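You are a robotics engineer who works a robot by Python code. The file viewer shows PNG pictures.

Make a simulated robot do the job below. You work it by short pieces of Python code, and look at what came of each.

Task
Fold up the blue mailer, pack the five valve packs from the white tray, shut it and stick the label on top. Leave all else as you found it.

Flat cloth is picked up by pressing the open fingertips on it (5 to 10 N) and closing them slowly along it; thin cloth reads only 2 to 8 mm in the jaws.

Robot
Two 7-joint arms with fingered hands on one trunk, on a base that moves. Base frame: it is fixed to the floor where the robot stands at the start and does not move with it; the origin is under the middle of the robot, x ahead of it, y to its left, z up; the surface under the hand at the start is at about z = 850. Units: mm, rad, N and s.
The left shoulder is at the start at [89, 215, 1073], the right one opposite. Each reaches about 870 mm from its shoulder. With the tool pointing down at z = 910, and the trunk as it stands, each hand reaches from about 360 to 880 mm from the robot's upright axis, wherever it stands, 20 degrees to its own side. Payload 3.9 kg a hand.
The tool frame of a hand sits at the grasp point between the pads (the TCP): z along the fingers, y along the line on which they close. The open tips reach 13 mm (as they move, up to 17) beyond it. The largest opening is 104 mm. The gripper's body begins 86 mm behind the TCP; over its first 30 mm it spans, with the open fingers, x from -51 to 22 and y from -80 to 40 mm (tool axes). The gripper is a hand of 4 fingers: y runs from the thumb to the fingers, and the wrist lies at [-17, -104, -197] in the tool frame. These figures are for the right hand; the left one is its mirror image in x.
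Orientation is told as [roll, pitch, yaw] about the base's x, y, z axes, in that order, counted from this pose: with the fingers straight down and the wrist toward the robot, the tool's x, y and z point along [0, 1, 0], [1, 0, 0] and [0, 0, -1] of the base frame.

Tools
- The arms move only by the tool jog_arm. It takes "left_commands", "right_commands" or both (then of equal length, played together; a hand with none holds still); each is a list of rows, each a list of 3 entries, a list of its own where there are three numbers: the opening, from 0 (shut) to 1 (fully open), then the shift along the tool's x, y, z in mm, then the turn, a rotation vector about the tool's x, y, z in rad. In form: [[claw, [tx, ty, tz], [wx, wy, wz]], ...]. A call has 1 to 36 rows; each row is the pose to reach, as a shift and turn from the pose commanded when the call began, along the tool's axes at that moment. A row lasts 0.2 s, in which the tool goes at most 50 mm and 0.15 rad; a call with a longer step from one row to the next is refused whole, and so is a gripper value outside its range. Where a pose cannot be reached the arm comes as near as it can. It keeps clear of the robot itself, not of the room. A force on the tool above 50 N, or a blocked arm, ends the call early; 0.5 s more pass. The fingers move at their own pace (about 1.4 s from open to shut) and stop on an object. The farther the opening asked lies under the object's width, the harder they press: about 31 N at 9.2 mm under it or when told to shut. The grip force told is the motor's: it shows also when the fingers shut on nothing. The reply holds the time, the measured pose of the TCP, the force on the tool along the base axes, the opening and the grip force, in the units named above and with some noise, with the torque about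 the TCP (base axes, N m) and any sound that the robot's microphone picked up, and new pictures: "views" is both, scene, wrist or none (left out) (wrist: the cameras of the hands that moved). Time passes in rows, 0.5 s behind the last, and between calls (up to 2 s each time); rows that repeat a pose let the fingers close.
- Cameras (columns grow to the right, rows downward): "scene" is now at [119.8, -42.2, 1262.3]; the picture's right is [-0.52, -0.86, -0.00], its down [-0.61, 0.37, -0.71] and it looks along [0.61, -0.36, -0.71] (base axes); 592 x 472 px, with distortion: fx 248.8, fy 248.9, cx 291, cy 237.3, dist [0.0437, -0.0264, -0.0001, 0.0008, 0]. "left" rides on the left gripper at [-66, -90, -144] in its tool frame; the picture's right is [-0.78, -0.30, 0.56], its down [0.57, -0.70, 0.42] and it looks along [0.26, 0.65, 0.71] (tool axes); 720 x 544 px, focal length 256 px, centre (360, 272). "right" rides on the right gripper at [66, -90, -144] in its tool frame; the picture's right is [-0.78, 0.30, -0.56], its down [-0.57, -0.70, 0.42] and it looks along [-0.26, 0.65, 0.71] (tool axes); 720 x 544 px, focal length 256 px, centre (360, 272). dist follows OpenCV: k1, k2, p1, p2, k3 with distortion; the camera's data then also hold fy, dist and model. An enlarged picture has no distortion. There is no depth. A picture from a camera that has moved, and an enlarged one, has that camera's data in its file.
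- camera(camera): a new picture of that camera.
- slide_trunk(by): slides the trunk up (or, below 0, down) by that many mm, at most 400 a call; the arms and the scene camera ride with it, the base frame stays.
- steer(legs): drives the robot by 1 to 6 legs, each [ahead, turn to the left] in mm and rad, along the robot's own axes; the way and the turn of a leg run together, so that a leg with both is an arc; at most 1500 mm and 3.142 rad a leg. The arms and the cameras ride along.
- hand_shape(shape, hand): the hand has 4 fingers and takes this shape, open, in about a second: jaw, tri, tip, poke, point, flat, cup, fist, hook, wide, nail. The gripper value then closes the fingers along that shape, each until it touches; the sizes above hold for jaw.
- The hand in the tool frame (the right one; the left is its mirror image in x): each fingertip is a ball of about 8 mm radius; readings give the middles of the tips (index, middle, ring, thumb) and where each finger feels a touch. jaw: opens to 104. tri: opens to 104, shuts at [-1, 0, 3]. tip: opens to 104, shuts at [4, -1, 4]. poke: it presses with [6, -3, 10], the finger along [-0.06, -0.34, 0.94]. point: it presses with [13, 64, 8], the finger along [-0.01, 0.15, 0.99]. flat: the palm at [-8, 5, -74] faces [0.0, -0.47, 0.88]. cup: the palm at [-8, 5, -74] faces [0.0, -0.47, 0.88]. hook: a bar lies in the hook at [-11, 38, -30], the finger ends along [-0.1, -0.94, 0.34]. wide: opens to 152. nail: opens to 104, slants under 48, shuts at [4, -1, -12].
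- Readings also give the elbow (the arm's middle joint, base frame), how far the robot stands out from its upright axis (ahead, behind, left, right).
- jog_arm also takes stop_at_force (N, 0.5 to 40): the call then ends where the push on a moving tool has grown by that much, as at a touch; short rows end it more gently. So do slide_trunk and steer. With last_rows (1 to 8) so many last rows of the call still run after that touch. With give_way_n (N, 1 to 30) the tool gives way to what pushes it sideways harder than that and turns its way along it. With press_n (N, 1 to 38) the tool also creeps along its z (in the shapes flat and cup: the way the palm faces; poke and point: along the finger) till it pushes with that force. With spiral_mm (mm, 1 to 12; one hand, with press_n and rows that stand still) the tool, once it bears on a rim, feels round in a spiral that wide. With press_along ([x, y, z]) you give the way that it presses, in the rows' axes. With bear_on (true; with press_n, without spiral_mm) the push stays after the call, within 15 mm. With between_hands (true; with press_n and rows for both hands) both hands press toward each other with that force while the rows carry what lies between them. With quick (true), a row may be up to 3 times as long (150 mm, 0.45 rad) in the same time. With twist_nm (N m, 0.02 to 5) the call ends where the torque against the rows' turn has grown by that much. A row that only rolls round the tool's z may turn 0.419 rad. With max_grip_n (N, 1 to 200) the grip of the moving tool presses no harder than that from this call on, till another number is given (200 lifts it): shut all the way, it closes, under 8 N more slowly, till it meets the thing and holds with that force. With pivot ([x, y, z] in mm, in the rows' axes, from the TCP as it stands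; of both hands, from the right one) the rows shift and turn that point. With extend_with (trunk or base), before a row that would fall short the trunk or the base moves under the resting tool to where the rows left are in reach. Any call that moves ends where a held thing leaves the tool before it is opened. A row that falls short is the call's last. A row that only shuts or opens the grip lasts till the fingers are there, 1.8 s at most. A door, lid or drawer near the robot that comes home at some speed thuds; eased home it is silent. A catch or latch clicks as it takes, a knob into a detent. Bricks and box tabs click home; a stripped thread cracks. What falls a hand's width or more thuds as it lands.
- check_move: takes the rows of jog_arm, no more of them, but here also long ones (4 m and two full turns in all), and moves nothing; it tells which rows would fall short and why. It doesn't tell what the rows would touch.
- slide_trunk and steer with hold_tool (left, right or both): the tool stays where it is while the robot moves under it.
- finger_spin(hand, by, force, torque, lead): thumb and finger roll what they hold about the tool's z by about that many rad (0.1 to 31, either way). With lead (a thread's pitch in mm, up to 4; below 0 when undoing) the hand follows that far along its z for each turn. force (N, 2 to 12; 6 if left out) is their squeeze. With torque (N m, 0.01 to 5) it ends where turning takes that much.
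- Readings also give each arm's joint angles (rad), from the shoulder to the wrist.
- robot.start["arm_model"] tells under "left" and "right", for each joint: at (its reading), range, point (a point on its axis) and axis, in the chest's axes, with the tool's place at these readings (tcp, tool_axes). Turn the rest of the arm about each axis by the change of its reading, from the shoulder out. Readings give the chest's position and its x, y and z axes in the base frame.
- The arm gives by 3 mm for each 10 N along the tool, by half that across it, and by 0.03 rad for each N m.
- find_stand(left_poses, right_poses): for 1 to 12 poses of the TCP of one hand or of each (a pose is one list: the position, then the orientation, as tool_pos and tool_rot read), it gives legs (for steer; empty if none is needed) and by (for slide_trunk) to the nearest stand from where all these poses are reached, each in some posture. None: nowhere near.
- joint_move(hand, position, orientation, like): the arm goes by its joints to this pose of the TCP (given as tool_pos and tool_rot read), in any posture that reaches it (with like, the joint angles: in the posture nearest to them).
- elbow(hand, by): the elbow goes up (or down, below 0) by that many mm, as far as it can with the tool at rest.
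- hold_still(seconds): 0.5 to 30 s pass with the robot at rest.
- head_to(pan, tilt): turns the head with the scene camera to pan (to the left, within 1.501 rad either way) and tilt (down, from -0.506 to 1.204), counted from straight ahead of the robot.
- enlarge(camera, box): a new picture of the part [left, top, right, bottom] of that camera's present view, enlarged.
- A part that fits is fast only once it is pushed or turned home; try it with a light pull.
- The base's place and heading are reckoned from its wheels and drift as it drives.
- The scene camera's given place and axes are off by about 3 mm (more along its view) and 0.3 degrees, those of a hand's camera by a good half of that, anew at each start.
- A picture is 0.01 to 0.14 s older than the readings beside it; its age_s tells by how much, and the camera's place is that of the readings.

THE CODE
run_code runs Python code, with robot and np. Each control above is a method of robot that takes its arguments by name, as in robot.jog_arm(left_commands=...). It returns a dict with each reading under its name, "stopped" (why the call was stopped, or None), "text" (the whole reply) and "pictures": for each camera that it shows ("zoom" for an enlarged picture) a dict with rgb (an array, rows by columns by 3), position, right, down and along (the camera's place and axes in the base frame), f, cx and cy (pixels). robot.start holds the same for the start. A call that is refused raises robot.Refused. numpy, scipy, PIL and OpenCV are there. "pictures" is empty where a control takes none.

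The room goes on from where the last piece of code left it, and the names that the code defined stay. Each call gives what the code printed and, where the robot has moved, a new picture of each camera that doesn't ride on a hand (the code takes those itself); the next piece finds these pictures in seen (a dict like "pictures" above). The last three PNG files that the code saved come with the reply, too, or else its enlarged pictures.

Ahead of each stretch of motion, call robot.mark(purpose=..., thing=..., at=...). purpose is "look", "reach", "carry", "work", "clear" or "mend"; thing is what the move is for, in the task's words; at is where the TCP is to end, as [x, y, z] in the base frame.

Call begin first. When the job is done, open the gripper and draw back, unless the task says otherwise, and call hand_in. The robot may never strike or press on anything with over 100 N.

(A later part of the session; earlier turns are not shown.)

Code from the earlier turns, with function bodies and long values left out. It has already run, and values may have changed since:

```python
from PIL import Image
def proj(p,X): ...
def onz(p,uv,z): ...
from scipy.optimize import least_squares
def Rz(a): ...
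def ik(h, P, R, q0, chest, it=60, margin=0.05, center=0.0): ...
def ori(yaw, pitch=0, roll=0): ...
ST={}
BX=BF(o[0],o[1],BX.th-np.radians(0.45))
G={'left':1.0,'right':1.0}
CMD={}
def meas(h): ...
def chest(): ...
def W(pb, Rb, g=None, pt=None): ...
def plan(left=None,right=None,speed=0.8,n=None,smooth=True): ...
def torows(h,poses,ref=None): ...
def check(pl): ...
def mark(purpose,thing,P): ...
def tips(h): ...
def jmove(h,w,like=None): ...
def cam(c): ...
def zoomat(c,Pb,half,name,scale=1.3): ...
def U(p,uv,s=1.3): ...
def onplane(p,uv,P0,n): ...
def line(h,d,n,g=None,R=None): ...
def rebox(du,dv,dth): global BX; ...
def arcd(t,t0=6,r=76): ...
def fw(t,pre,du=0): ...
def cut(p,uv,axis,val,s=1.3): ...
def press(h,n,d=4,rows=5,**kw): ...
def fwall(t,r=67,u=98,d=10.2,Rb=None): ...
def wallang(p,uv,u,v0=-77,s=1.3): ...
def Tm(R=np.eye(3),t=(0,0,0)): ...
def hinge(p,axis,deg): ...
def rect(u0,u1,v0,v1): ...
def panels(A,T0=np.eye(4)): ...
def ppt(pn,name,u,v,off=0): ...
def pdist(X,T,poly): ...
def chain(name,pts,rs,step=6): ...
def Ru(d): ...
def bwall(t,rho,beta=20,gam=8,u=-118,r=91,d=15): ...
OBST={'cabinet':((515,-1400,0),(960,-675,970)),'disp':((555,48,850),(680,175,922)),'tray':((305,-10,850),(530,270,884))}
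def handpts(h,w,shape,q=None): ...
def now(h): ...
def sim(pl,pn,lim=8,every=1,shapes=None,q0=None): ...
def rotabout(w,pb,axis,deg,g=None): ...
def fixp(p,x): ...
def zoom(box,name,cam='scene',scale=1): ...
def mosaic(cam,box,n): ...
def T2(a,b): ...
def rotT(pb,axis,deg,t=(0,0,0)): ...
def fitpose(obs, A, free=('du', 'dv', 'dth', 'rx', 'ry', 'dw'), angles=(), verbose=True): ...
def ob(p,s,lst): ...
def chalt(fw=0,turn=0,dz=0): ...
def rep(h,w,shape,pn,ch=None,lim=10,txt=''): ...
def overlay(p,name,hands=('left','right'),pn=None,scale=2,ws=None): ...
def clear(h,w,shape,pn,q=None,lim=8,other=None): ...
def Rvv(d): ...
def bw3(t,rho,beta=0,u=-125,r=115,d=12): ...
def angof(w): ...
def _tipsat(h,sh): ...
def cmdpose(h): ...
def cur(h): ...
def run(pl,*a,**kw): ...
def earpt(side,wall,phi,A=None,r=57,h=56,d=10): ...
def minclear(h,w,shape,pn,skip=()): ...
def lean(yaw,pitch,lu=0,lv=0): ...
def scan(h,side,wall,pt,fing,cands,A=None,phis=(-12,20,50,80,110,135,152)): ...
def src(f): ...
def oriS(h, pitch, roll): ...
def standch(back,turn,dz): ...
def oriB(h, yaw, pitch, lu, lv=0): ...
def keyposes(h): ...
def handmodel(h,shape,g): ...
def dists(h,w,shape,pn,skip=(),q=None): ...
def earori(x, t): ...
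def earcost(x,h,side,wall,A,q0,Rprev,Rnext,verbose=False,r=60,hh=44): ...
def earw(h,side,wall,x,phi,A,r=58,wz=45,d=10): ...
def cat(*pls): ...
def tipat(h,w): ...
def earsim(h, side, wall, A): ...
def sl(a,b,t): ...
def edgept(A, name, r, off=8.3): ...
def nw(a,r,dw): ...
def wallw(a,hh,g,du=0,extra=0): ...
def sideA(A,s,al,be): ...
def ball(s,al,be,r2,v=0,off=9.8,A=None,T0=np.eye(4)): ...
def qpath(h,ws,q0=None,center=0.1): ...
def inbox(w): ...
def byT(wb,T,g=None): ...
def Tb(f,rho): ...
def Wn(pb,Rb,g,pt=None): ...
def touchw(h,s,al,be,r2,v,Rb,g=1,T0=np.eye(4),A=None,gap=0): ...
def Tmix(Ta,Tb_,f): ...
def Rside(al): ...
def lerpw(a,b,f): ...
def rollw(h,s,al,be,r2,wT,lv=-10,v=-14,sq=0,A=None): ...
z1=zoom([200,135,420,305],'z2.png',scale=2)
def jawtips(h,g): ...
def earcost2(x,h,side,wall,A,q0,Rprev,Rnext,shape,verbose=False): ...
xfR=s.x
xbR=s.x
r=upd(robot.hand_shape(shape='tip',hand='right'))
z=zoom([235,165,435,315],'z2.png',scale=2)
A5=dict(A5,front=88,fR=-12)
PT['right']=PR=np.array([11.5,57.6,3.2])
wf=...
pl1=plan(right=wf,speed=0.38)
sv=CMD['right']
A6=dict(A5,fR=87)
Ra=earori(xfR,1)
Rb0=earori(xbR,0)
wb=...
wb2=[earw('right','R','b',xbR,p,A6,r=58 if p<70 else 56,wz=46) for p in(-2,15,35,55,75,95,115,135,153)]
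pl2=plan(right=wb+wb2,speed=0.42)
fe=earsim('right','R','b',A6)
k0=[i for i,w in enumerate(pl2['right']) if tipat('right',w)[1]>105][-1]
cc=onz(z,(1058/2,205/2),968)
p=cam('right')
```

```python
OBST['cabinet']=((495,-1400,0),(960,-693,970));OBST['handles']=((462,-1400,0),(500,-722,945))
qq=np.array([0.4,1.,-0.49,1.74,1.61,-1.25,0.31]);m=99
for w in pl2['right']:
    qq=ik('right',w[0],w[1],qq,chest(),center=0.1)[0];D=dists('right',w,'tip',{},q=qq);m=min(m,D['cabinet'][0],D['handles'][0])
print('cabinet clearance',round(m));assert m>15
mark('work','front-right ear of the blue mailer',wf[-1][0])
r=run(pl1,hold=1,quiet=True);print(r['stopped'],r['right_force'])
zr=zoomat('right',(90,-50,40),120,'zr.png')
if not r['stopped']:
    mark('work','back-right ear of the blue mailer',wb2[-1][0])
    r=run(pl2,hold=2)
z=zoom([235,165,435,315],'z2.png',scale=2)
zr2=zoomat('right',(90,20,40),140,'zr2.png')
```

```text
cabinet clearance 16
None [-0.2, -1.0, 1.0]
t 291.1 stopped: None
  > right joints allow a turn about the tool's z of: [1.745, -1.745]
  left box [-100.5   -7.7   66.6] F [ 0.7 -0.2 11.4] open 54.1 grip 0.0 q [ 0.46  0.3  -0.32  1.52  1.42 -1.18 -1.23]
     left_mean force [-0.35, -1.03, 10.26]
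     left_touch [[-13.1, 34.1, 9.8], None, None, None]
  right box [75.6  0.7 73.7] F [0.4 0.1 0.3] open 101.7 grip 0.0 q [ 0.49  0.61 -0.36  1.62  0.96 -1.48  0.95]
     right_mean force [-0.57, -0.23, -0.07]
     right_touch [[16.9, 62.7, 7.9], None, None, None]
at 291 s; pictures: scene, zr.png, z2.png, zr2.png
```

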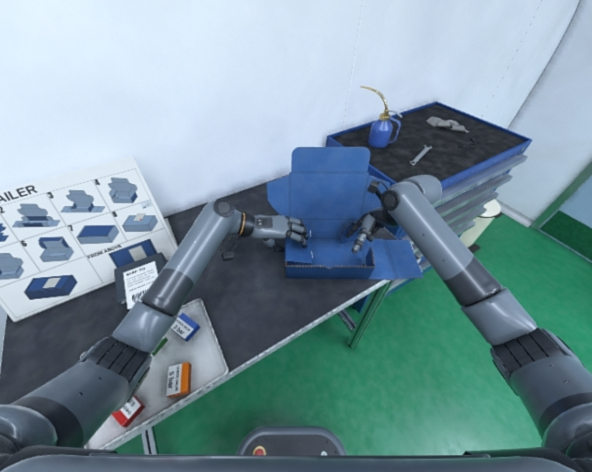

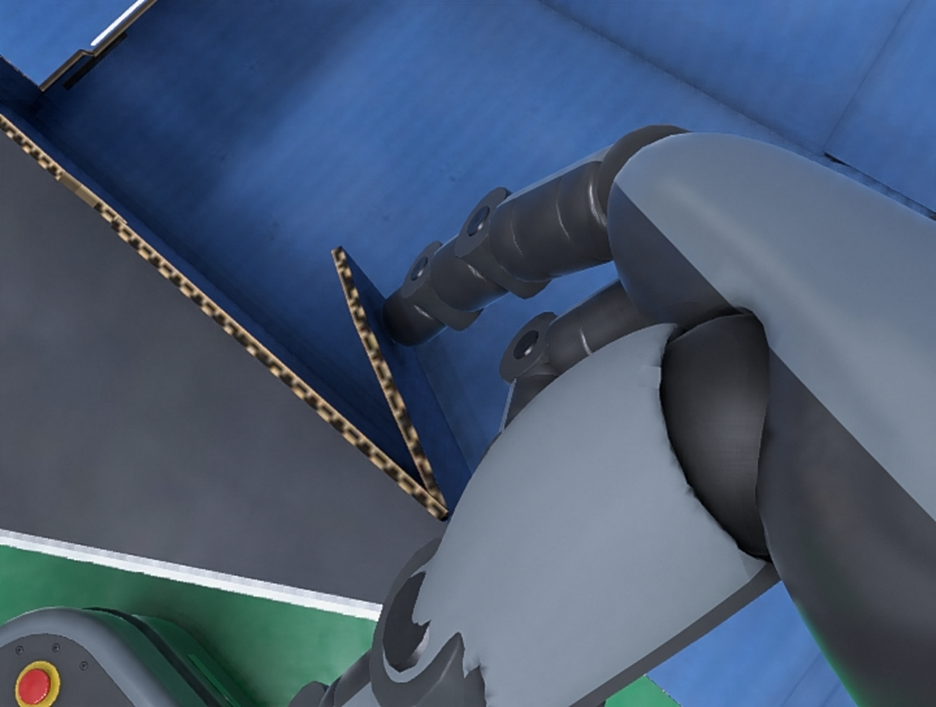

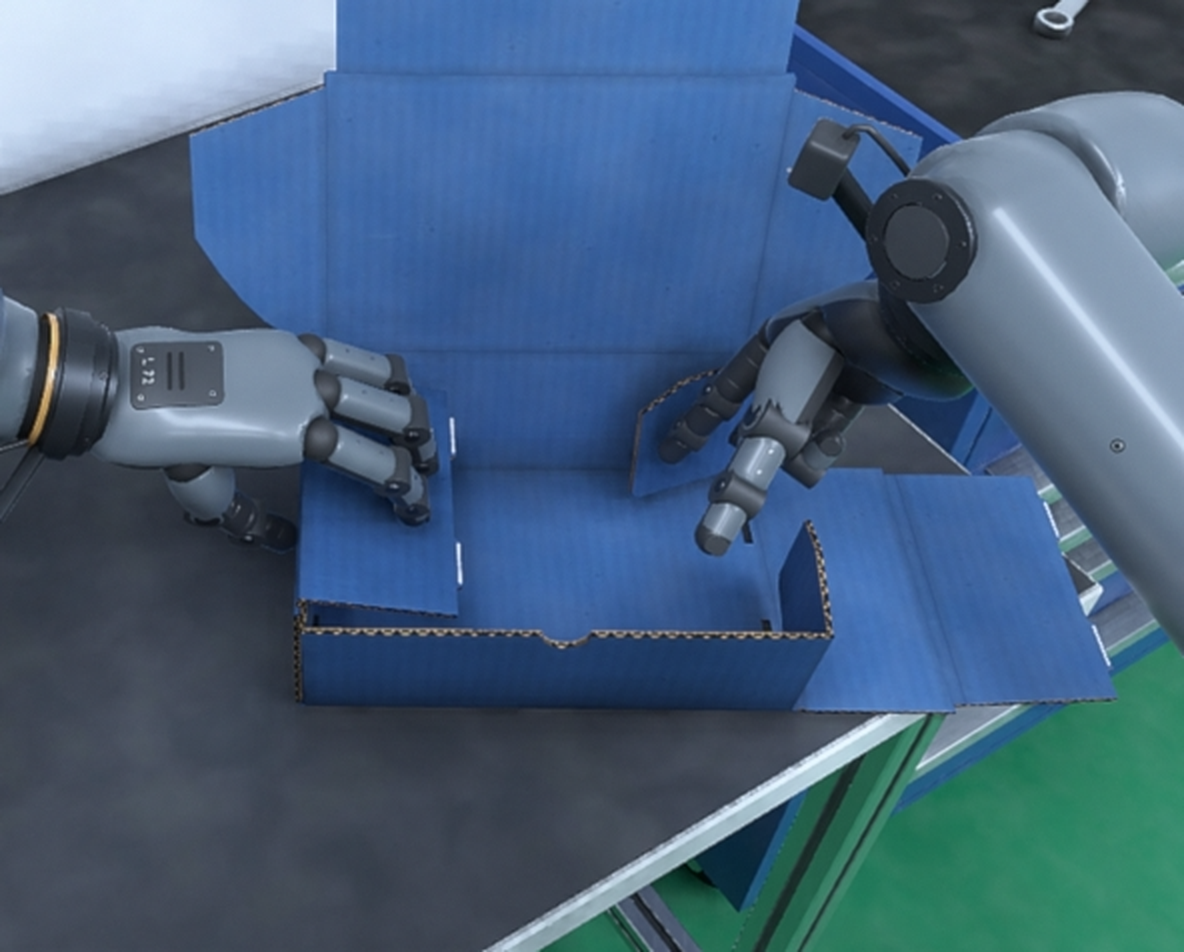

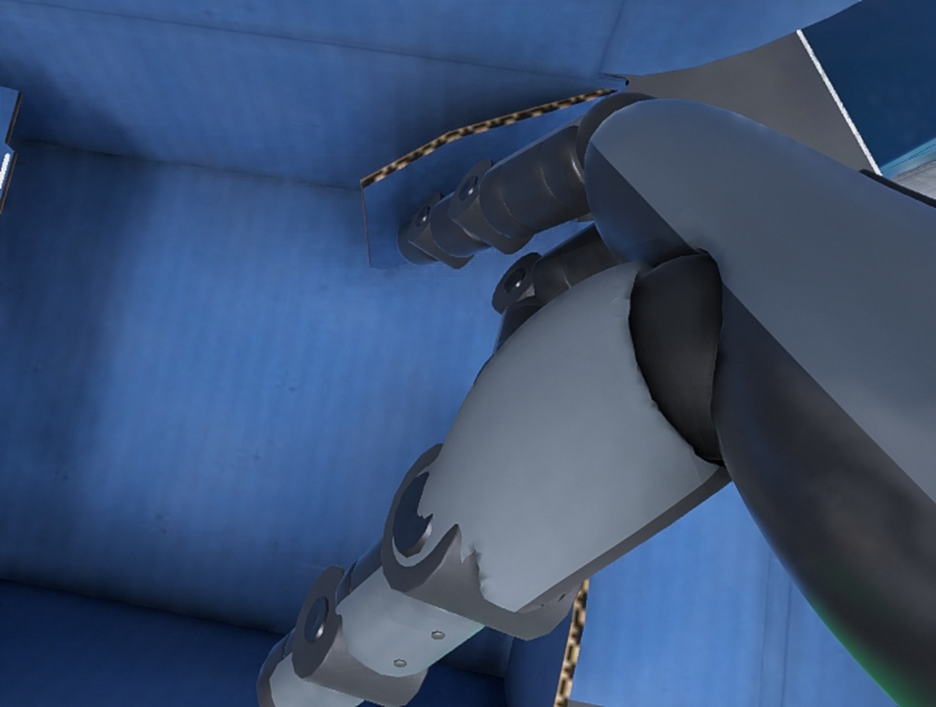

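```python
obs=ob(z,2,[((302,631),'front',(-118.5,-153),0),((831,635),'front',(118.5,-153),0),((808,522),'fR',(191,-135),0),((641,413),'bR',(191,135),0),((631,487),'bR',(191,84),0),((1115,699),'iR',(278,-71.5),1.5),((1031,476),'iR',(278,71.5),1.5),((955,712),'oR',(197.5,-78.5),1.5),((325,72),'lid',(-110.5,304),0),((793,73),'lid',(110.5,304),0),((299,703),'base',(-121.5,-77),0),((457,614),'iL',(-278,-71.5),0)])
obs+=ob(zr2,1.3,[((362,183),'bR',(191,135),0),((447,135),'bR',(165,148.5),0)])
res,pn=fitpose(obs,dict(A6,bR=150),free=('du','dv','dth'),angles=('front','fR','back','bR','iL'))
```

```text
{'du': 0.12, 'dv': -0.17, 'dth': -0.14, 'front': 82.94, 'fR': 85.24, 'back': 76.31, 'bR': 155.03, 'iL': 95.72} res [-0.  -0.1  0.6  0.1  0.1 -1.1 -0.5 -0.4 -1.2  2.6  0.3  0.3 -1.3  1.3
 -0.4 -0.8  0.1 -0.   0.2  0.5  0.1  0.3 -0.2 -0.1  0.3 -0.5  2.2 -0.6]
at 291 s; pictures: none, as the robot has not moved
```

```python
A6=dict(A6,front=83,fR=85.2,back=76.3,bR=87.5,iL=95.7)
def tiptips(g): return np.array([10.2+1.3*g,7+50.6*g,4.2-g]),np.array([0.3,-9-51*g,3.5-2.6*g])
def twotip(Fi,Ft,tp=tiptips):
    # pose of the right hand (tip shape) with index ball at Fi and thumb ball at Ft, no sideways lean
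    def f(x):
        R=ori(x[0],x[1]);a,b=tp(x[2]);return R@(a-b)-(Fi-Ft)
    x=least_squares(f,[0,0,0.7]).x;return W(Fi,ori(x[0],x[1]),float(x[2]),pt=tp(x[2])[0])
Eb,Ef=edgept(A6,'bR',44),edgept(A6,'fR',44);print(np.round(Eb,1),np.round(Ef,1))
hv=twotip(Eb+[0,0,8],Ef+[0,0,8]);Rh=BX.M.T@hv[1];print(np.round(BX.inv(hv[0]),1),round(hv[2],2))
Rb1=earori(xbR,1)
wps=[W((84,26,60),Rb1,1,pt=PR),W((96,30,92),sl(Rb1,Rh,0.35),0.95,pt=PR),(hv[0]+BX.M@np.array([-6,-3,9]),BX.R(sl(Rb1,Rh,0.85)),0.84),hv]
pl=plan(right=wps,speed=0.6)
print([np.round(tipat('right',w)).tolist() for w in pl['right']]);sim(pl,panels(A6),lim=10);check(pl)
```

```text
[120.4  52.8  89.7] [122.2 -42.8  86.2]
[127.2   5.5  98.5] 0.78
[[76.0, 45.0, 49.0], [82.0, 30.0, 56.0], [89.0, 27.0, 73.0], [92.0, 28.0, 83.0], [94.0, 29.0, 89.0], [98.0, 31.0, 93.0], [102.0, 37.0, 96.0], [107.0, 45.0, 99.0], [111.0, 53.0, 101.0], [116.0, 60.0, 103.0], [119.0, 62.0, 103.0], [120.0, 64.0, 100.0], [121.0, 64.0, 99.0]]
0 r bR/middle1:-2 bR/middle2:-2 bR/ring:3 bR/index2:9 bR/index1:9  
1 r bR/index1:7 bR/index2:7 bR/middle1:8 bR/middle2:8  
11 r bR/index0:10  
12 r fR/thumb0:7 bR/index0:8  [ 0.59  1.13 -0.91  2.    0.48 -1.12  1.23]
rows [13]
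every row is in reach
right fingertips at the last pose, as now bent (base frame): [[490.0, -512.0, 947.0], [425.0, -495.0, 993.0], [411.0, -509.0, 999.0], [387.0, -456.0, 942.0]]
at 291 s; pictures: scene
```

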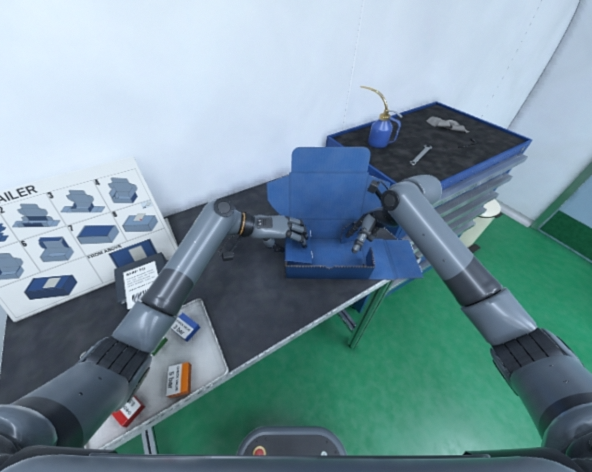

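```python
mark('reach','right ears of the blue mailer: hold both long walls upright',twotip(Eb,Ef)[0])
r=run(pl,hold=1);print(r['right_fingertips'],np.round(tips('right'),1))
z=zoom([320,195,420,280],'z2.png',scale=2)
zr=zoomat('right',(120,0,70),110,'zr.png')
zl=zoomat('left',(120,0,80),120,'zl.png')
overlay(zr,'ov.png',hands=('right',),pn={k:v for k,v in panels(A6).items() if k in('fR','bR','front','back')},scale=1.3)
```

```text
t 294.6 stopped: None
  > right joints allow a turn about the tool's z of: [1.222, -3.84]
  left box [-100.5   -7.5   66.2] F [ 0.1  0.3 10.2] open 54.1 grip 0.1 q [ 0.46  0.3  -0.32  1.52  1.42 -1.18 -1.23]
     left_touch [[-13.5, 34.5, 11.0], None, None, None]
  right box [126.1   4.4  94.7] F [-0.3 -0.9  0.6] open 81.6 grip 0.0 q [ 0.34  0.8  -0.55  1.96  0.34 -1.28  0.91]
[[12.1, 46.8, 3.7], [-11.6, -4.4, -46.1], [-29.8, -7.6, -54.1], [-0.6, -48.5, 2.2]] [[118.3  52.3  93.5]
 [137.1  -3.4 140.5]
 [154.9  -8.7 148.2]
 [122.2 -43.7  89.9]]
at 295 s; pictures: scene, zr.png, zl.png, ov.png
```

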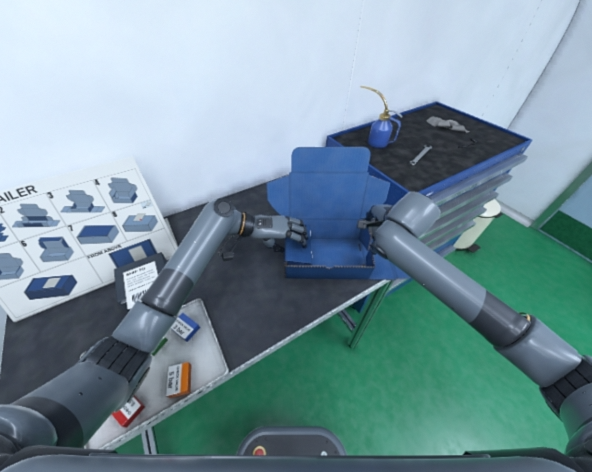

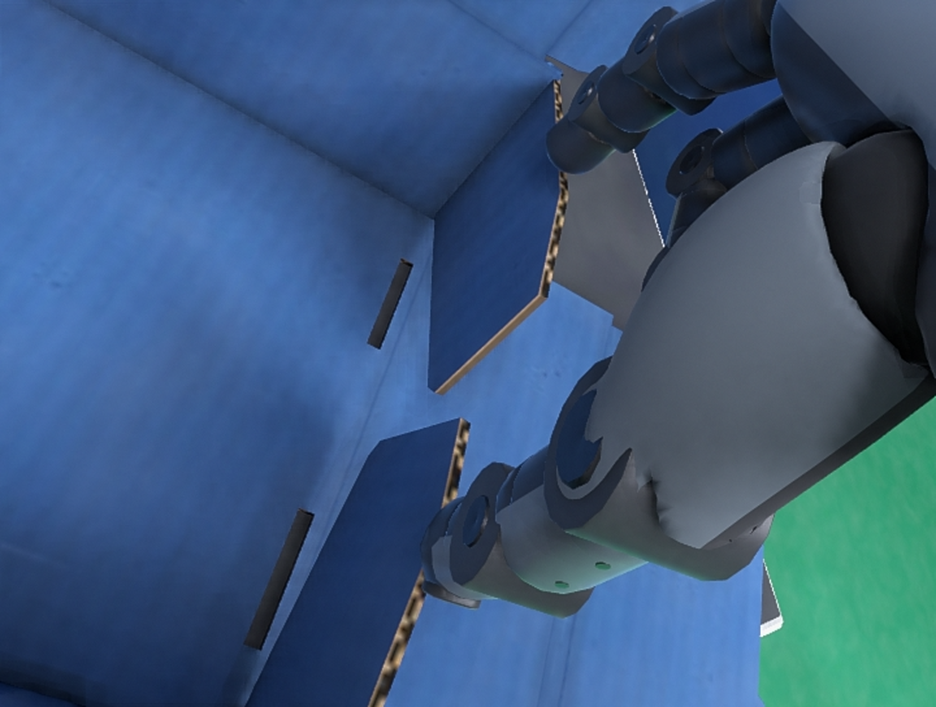

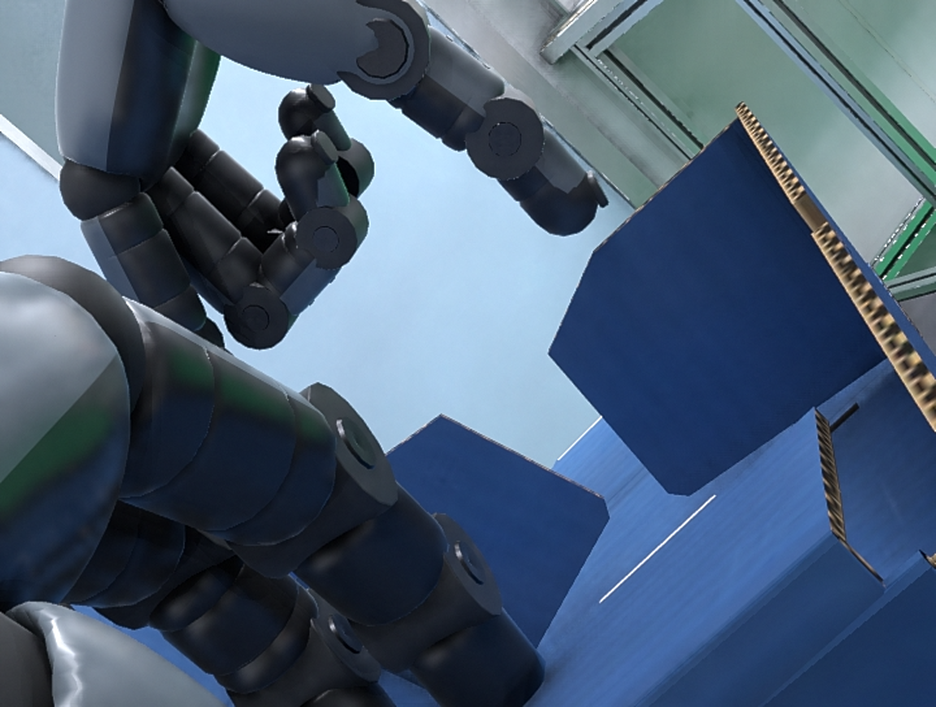

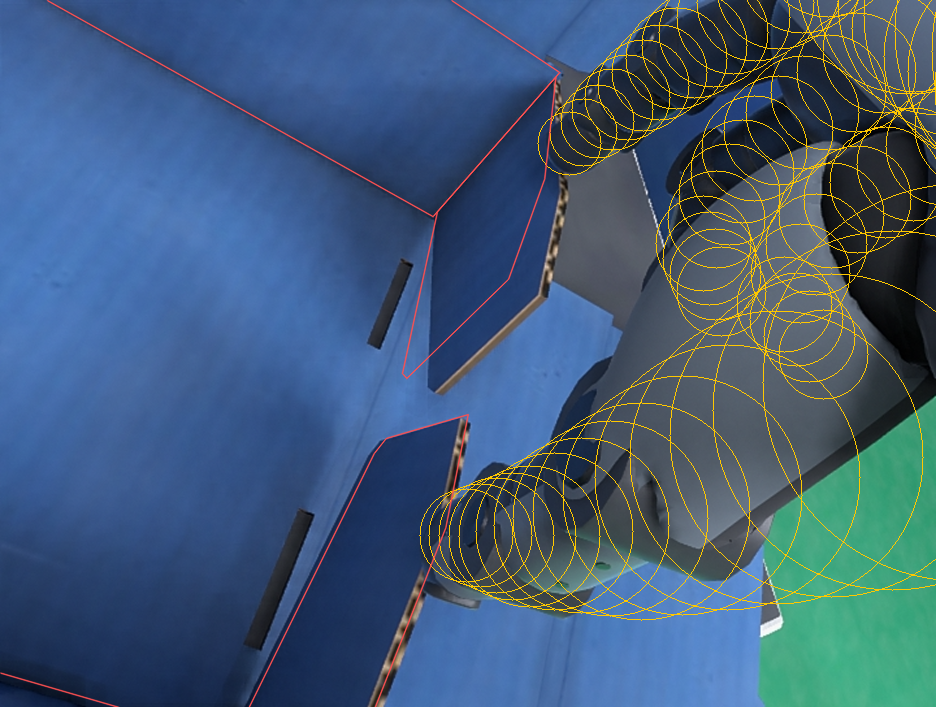

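```python
obs=ob(zr,1.3,[((545,295),'bR',(191,135),0),((437,393),'bR',(191,84),0),((563,190),'bR',(165,148.5),0),((465,420),'fR',(191,-135),0),((406,261),'base',(115,57),1.5),((374,347),'base',(115,25),1.5),((305,511),'base',(115,-25),1.5),((254,647),'base',(115,-57),1.5),((557,77),'back',(118.5,153),0),((381,440),'fR',(191,-84),-1.5)])
res,pn=fitpose(obs,A6,free=('du','dv','dw'),angles=('front','fR','back','bR'))
def bycam(h):
    p=cam(h);m=1 if h=='left' else -1
    Ct=np.array([[-0.78,-0.30*m,0.56*m],[0.57*m,-0.70,0.42],[0.26*m,0.65,0.71]]).T;u_,_,vt=np.linalg.svd(Ct);Ct=u_@vt
    Rt=np.array([p['right'],p['down'],p['along']]).T@Ct.T;return p['position']-Rt@np.array([-66*m,-90,-144.]),Rt
Pt,Rt=bycam('right');Pc,Rc=cmdpose('right')[:2]
print('cam',np.round(BX.inv(Pt),1),'cmd',np.round(BX.inv(Pc),1),'meas',np.round(BX.inv(meas('right')[0]),1))
ft=np.array(ST['right_fingertips']);print('tips by cam',np.round(BX.inv(Pt+ft[[0,3]]@Rt.T),1))
A7=dict(A6,**{k:float(res[k]) for k in('front','fR','back','bR')});off=np.array([res['du'],res['dv'],res['dw']])
print(np.round(edgept(A7,'bR',44)+off,1),np.round(edgept(A7,'fR',44)+off,1))
```

```text
{'du': 0.5, 'dv': -1.73, 'dw': -0.54, 'front': 82.55, 'fR': 86.81, 'back': 75.35, 'bR': 79.65} res [-0.6  0.   0.3  0.1  0.4  0.1 -1.3  0.   0.1  0.1 -0.4 -0.4  0.5 -0.1
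 -0.1 -0.5  0.5 -0.5  0.6  1.1]
cam [126.7   4.1  97.4] cmd [126.8   5.8  96.7] meas [126.1   4.4  94.7]
tips by cam [[119.1  51.9  96.3]
 [122.7 -44.1  92.5]]
[127.   53.2  89.4] [121.5 -45.1  86. ]
at 295 s; pictures: scene
```

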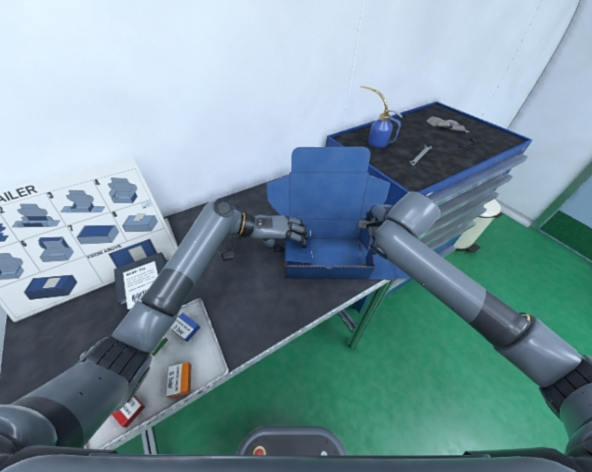

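```python
oi,ot=np.array([1.0,0.9,1.4]),np.array([-0.5,1.3,1.7])
def p1(f,dw):
    A=dict(A7,front=82.5+8.5*f,back=75.4+15.6*f,bR=79.7+3*f)
    return twotip(edgept(A,'bR',44-2*f)+off+oi+[0,0,dw],edgept(A,'fR',44-1.2*f)+off+ot+[0,0,dw])
Rs=[lerpw((*cur('right'),G['right']),p1(0,3),0.5),p1(0,3),p1(0,0.5),p1(0.04,-0.7),p1(0.15,-1),p1(0.33,-1),p1(0.52,-1),p1(0.7,-1),p1(0.86,-1.3),p1(0.96,-1.6),p1(1,-1.8)]
l0=(*cur('left'),G['left']);l1=rollw('left','L',90,90,50,43)
Ls=[lerpw(l0,l1,f) for f in(0,0.15,0.45,0.75,0.95,1,1,1,1,1,1)]
pl={'left':Ls,'right':Rs};print([np.round(BX.inv(w[0]),1).tolist()+[round(w[2],2)] for w in Rs])
mark('work','right ears of the blue mailer: hold both long walls upright',Rs[-1][0])
r=run(pl,hold=2);print(r['right_fingertips'],np.round(tips('right'),1))
z=zoom([235,150,435,300],'z2.png',scale=2)
zr=zoomat('right',(120,0,70),110,'zr.png')
overlay(z,'ov.png',hands=(),pn=panels(dict(A7,front=90,back=90,sL=20,iL=70)),scale=2)
```

```text
[[128.7, 5.3, 96.6, 0.79], [130.3, 5.0, 94.7, 0.8], [130.3, 5.0, 92.2, 0.8], [130.3, 4.8, 90.8, 0.79], [130.1, 4.2, 89.9, 0.75], [129.8, 3.2, 88.8, 0.69], [129.5, 2.1, 87.5, 0.63], [129.2, 1.2, 86.2, 0.57], [129.0, 0.3, 84.7, 0.52], [128.9, -0.1, 83.5, 0.49], [128.8, -0.3, 83.0, 0.48]]
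t 297.7 stopped: None
  > left joints allow a turn about the tool's z of: [2.269, -1.396]
  > right joints allow a turn about the tool's z of: [1.047, -4.014]
  left box [-100.9   -5.5   72. ] F [-0.3  0.7  1.1] open 64.1 grip 0.1 q [ 0.44  0.26 -0.22  1.43  1.59 -1.21 -1.38]
     left_mean force [0.09, 0.36, 1.07]
     left_touch [[-10.9, 35.6, 8.8], None, None, None]
  right box [ 1.279e+02 -1.000e-01  8.160e+01] F [-0.1  1.9  2.6] open 49.5 grip 0.1 q [ 0.34  0.75 -0.57  1.93  0.27 -1.37  1.02]
     right_mean force [1.28, -0.87, 2.3]
     right_touch [None, None, None, [-3.7, -36.7, 11.9]]
[[10.2, 32.5, 4.1], [-11.6, -4.4, -46.1], [-29.8, -7.6, -54.1], [-0.2, -34.2, 2.7]] [[125.2  33.9  78.1]
 [138.   -7.8 127.6]
 [154.9 -15.1 135.6]
 [120.5 -33.5  78.3]]
at 298 s; pictures: scene, z2.png, zr.png, ov.png
```

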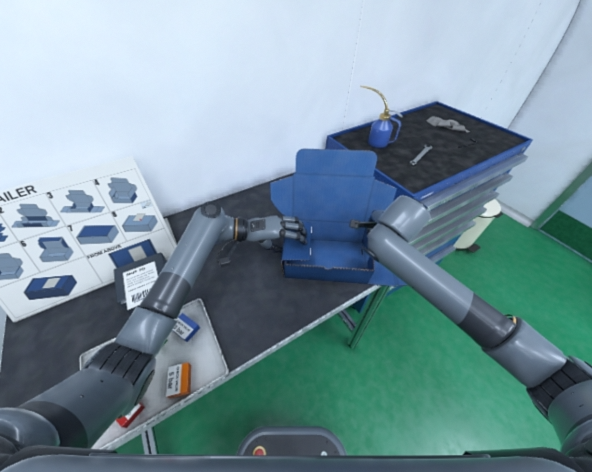

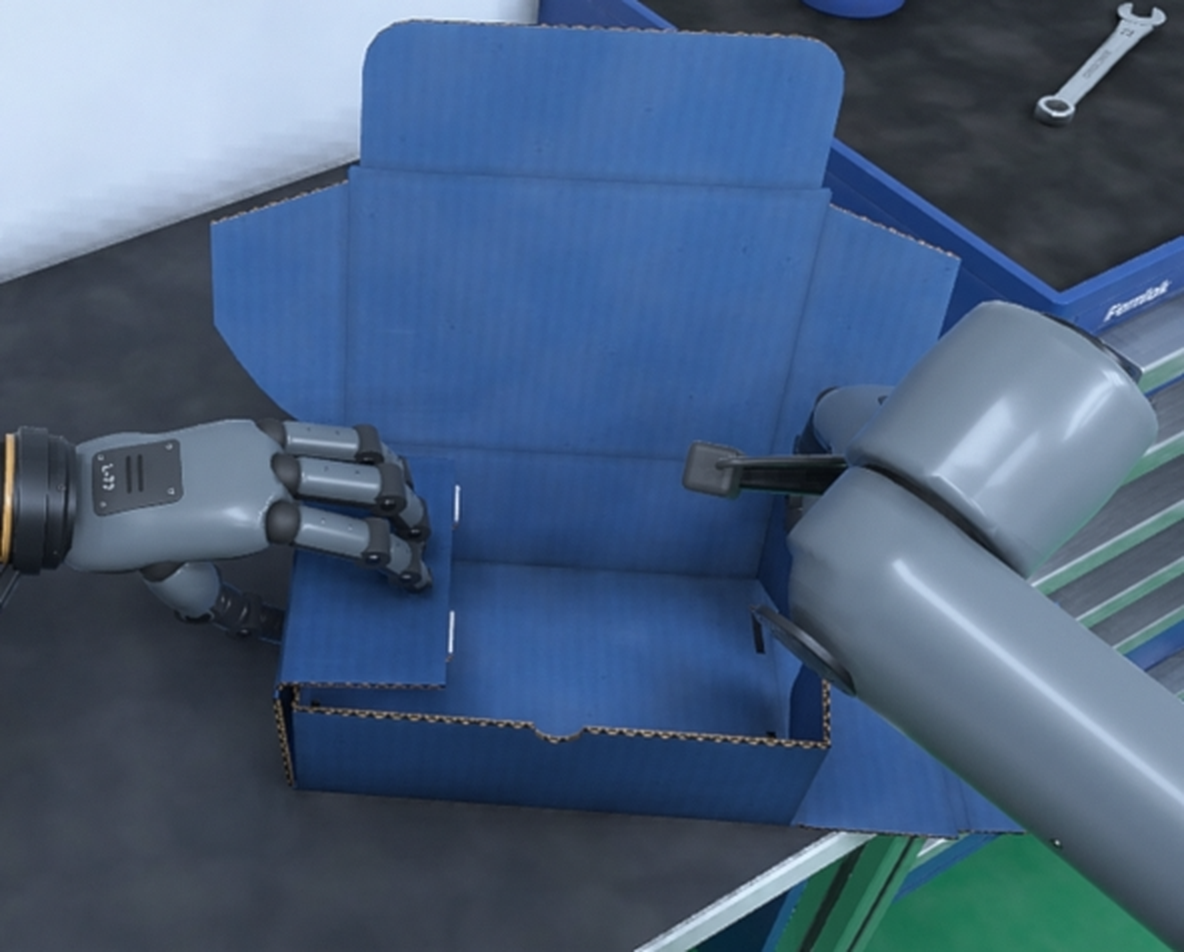

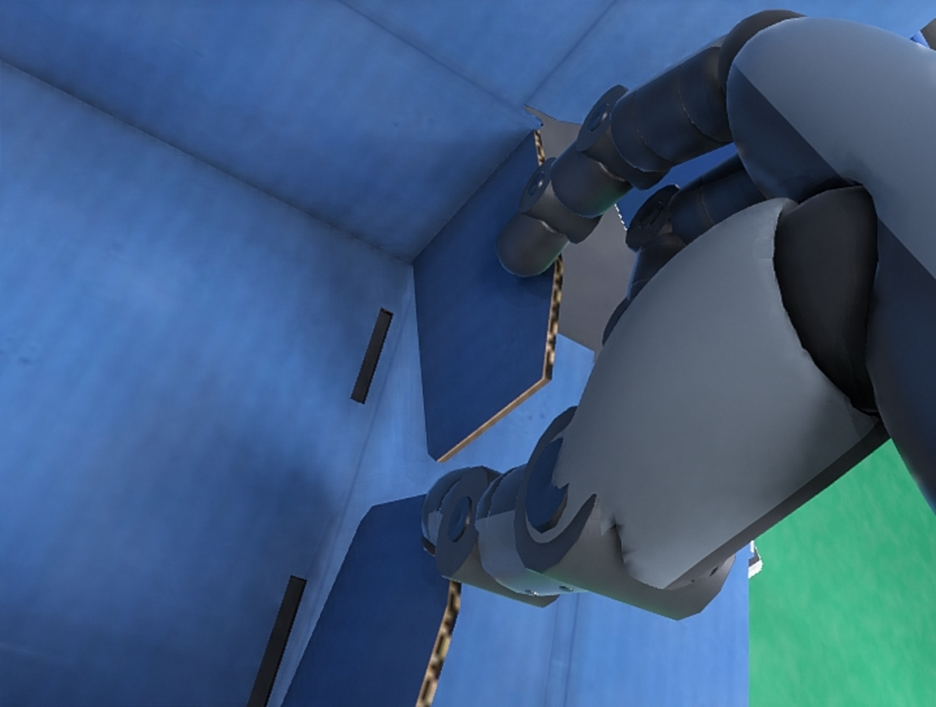

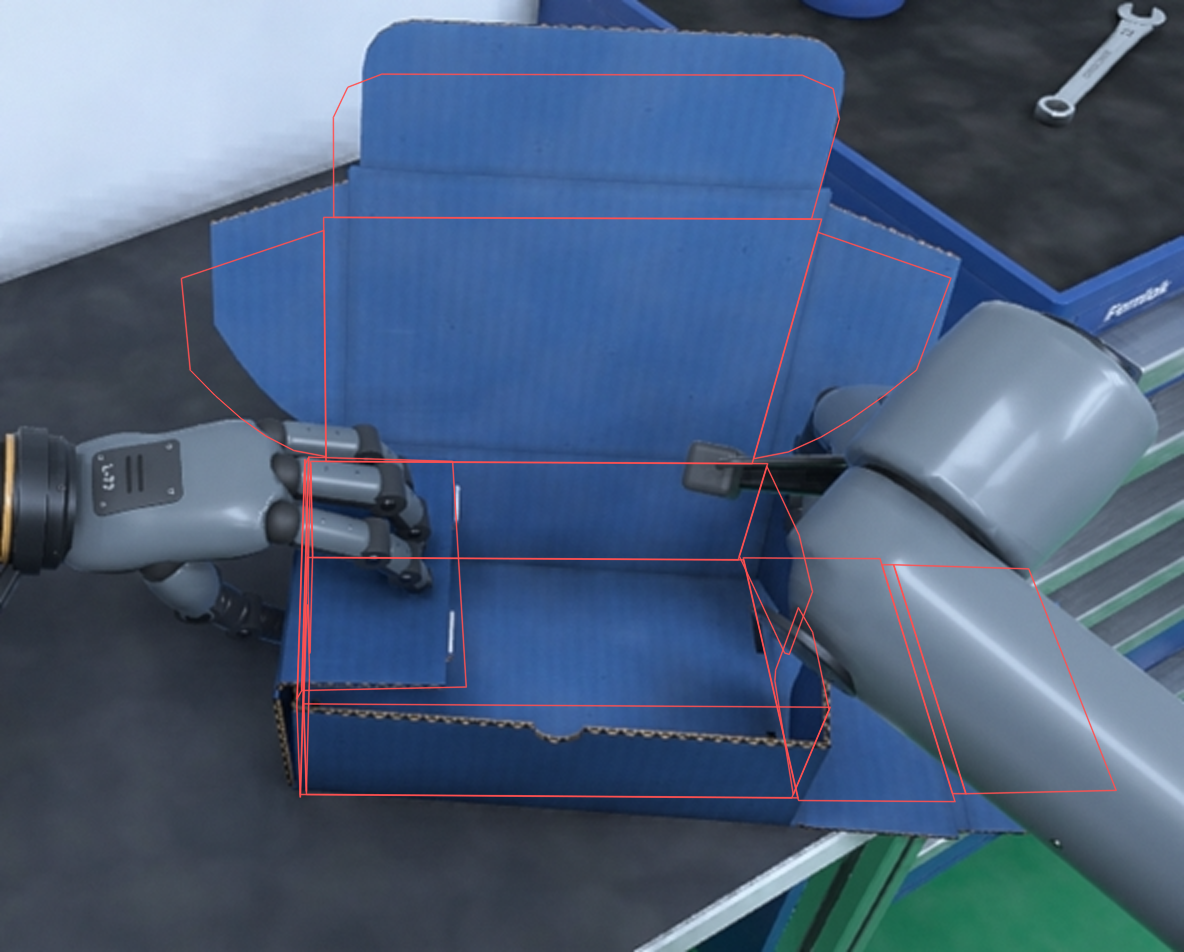

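```python
obs=ob(z,2,[((294,708),'front',(-118.5,-153),0),((829,745),'front',(118.5,-153),0),((293,788),'base',(-121.5,-77),0),((957,836),'oR',(197.5,-78.5),1.5),((350,167),'lid',(-110.5,304),0),((831,189),'lid',(110.5,304),0),((445,686),'iL',(-278,-71.5),0),((278,692),'oL',(-197.5,-78.5),0),((760,652),'base',(115,25),1.5),((285,685),'iL',(-204,-74),0)])
obs+=ob(zr,1.3,[((549,378),'bR',(191,135),0),((438,461),'bR',(191,84),0),((386,310),'base',(115,57),1.5),((358,402),'base',(115,25),1.5),((298,577),'base',(115,-25),1.5),((537,130),'back',(118.5,153),0),((372,506),'fR',(191,-84),-1.5)])
res,pn=fitpose(obs,dict(A7,sL=30,iL=60),free=('du','dv','dth'),angles=('front','fR','back','bR','oL','sL','iL'))
for e in('bR','fR'): print(e,[np.round(ppt(pn,e,*p),1) for p in([(118.5,151),(165,148.5),(191,135)] if e=='bR' else [(118.5,-151),(165,-148.5),(191,-135)])])
print(np.round(tips('left'),1))
zl=zoomat('left',(-115,0,60),130,'zl.png')
```

```text
{'du': 2.11, 'dv': -7.3, 'dth': -4.76, 'front': 86.48, 'fR': 85.39, 'back': 78.88, 'bR': 74.53, 'oL': 86.59, 'sL': 23.23, 'iL': 67.04} res [-0.4 -0.7 -0.5  0.6 -0.7  0.   0.2  2.5  0.7 -0.1  0.6  1.2  1.1 -0.
 -0.3  3.4  0.3  2.1 -0.9 -0.6 -0.5  0.1  0.5 -0.5  0.8 -1.2 -0.1 -1.7
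  0.  -1.3  1.6 -2.   0.2 -0.5]
bR [array([127.8,  73.8,  74.1]), array([136.5,  28.5,  80.3]), array([141.1,   0.8,  71.9])]
fR [array([113.4, -98.4,  75.4]), array([121. , -52.5,  75.7]), array([125.3, -26. ,  63.8])]
[[ -66.1  -14.7   93.9]
 [ -68.3    6.5   96.3]
 [ -73.6   26.9  101.4]
 [-131.8   -5.3   43.1]]
at 298 s; pictures: zl.png
```

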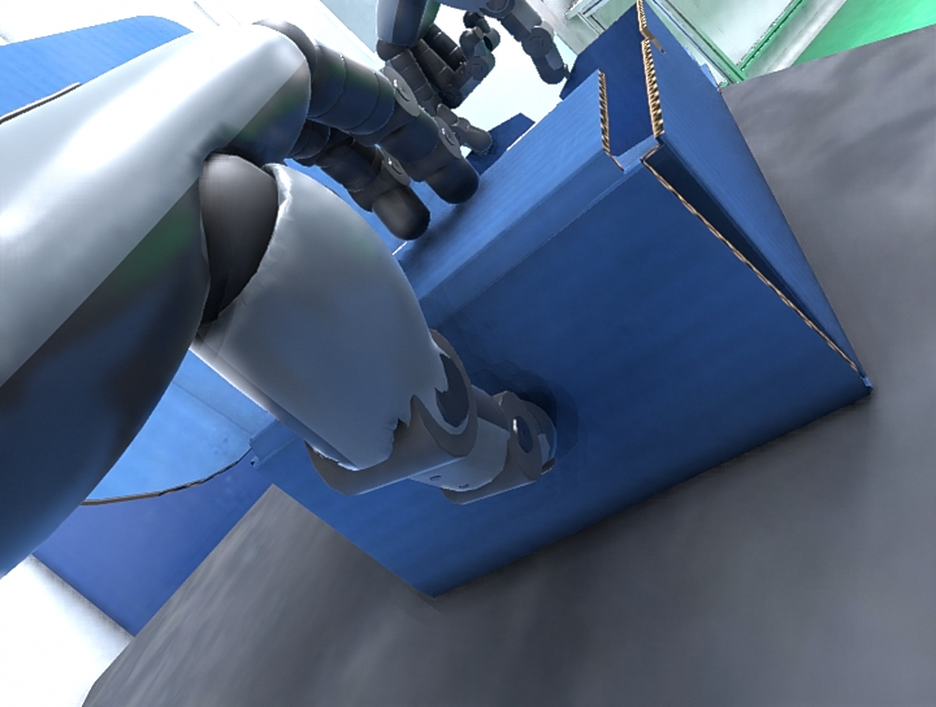

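```python
rebox(2.1,-7.3,-4.76)
A8=dict(A7,front=78.5,fR=85.4,back=78.9,bR=74.5,oL=86.6,sL=23,iL=67)
def crosspts(g):
    a,b=tiptips(g);return a+np.array([0.2,1.0*(1.3-g),-6]),b+np.array([0,-2.4*(1.1-g),-6])
def across(Fi,Ft,sig=12):
    def Rm(x): return Rz(np.radians(x[0]))@Ru(x[1])@Rvv(90-sig)@ori(0)
    def f(x):
        a,b=crosspts(x[2]);return Rm(x)@(a-b)-(Fi-Ft)
    x=least_squares(f,[0,0,0.7]).x;return W(Fi,Rm(x),float(x[2]),pt=crosspts(x[2])[0]),x
def p2(f,dw,A=None,of=np.zeros(3)):
    A=A or A8;B=dict(A,front=A['front']+(91-A['front'])*f,back=A['back']+(91-A['back'])*f)
    return across(edgept(B,'bR',40-2*f,8.6)+of+[0,0,dw],edgept(B,'fR',40-2*f,9.1)+of+[0,0,dw])
hv,x=p2(0,9);Rh=BX.M.T@hv[1];print(np.round(x,2),np.round(Rh,2),np.round(BX.inv(hv[0])))
Pb,Rb,_=inbox((*cur('right'),0))
mid=np.array([5,0,0.])
wps=[W(Pb+[0,0,12],Rb,0.5),W(Pb+[2,4,24],sl(Rb,Rh,0.15),0.62),W(BX.inv(hv[0])+[0,0,14],sl(Rb,Rh,0.65),0.85),hv]
pl=plan(right=wps,speed=0.85);sim(pl,panels(A8),lim=12);check(pl)
w,x=p2(1,0);print(np.round(x,2),clear('right',w,'tip',panels(dict(A8,front=91,back=91)),lim=16))
```

```text
BX [ 485.16998008 -374.46690075  850.        ] -33.629999999999995
[-6.36 -6.11  0.89] [[-0.2   0.11 -0.97]
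 [ 0.13  0.99  0.09]
 [ 0.97 -0.11 -0.21]] [123.   1.  91.]
0 r bR/index0:7 fR/thumb0:12  
11 r fR/thumb0:11  
12 r fR/thumb0:9 bR/index0:10  
13 r fR/thumb0:8 bR/index0:8  [-0.05  0.59  0.01  1.76  1.67 -0.73  0.41]
rows [14]
every row is in reach
right fingertips at the last pose, as now bent (base frame): [[447.0, -493.0, 945.0], [384.0, -511.0, 938.0], [373.0, -517.0, 922.0], [394.0, -453.0, 943.0]]
[-8.3  -8.12  0.56] bR/index0:-2 fR/thumb0:-1 bR/index1:5 fR/thumb1:9 bR/middle0:14 bR/middle1:14
at 298 s; pictures: scene
```

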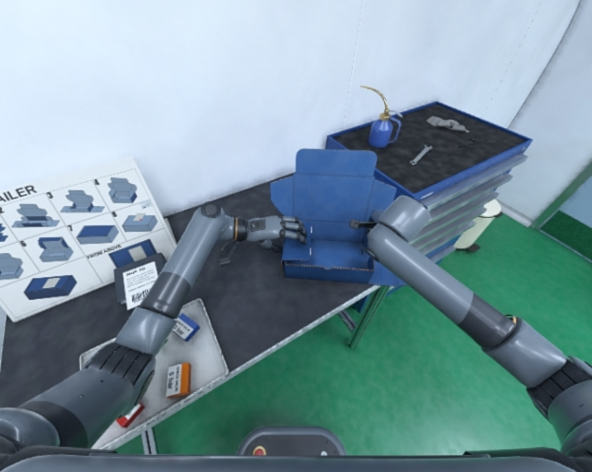

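```python
mark('mend','right ears of the blue mailer: a surer hold on both long walls',p2(0,0)[0][0])
r=run(pl,hold=1);print(r['right_fingertips'],np.round(tips('right'),1))
z=zoom([235,150,435,300],'z2.png',scale=2)
zr=zoomat('right',(120,0,70),110,'zr.png')
overlay(zr,'ov.png',hands=('right',),pn={k:v for k,v in panels(A8).items() if k in('fR','bR','front','back')},scale=1.3)
```

```text
t 301.6 stopped: None
  > right joints allow a turn about the tool's z of: [2.793, -1.571]
  left box [-102.8   -6.7   71.9] F [-0.6 -0.3  1.2] open 56.4 grip 0.1 q [ 0.44  0.26 -0.22  1.43  1.59 -1.21 -1.38]
     left_touch [[-11.1, 31.2, 8.8], None, None, None]
  right box [123.   -0.   89.4] F [-0.3  0.1 -0.1] open 92.8 grip 0.1 q [-0.05  0.53  0.04  1.76  1.61 -0.77  0.42]
[[12.8, 52.9, 3.8], [-11.6, -4.4, -46.1], [-29.8, -7.6, -54.1], [0.3, -55.2, 3.7]] [[122.6  54.2  95.5]
 [169.8  -9.8  88.1]
 [180.8 -15.9  72.4]
 [113.3 -54.2  94.7]]
at 302 s; pictures: scene, z2.png, zr.png, ov.png
```

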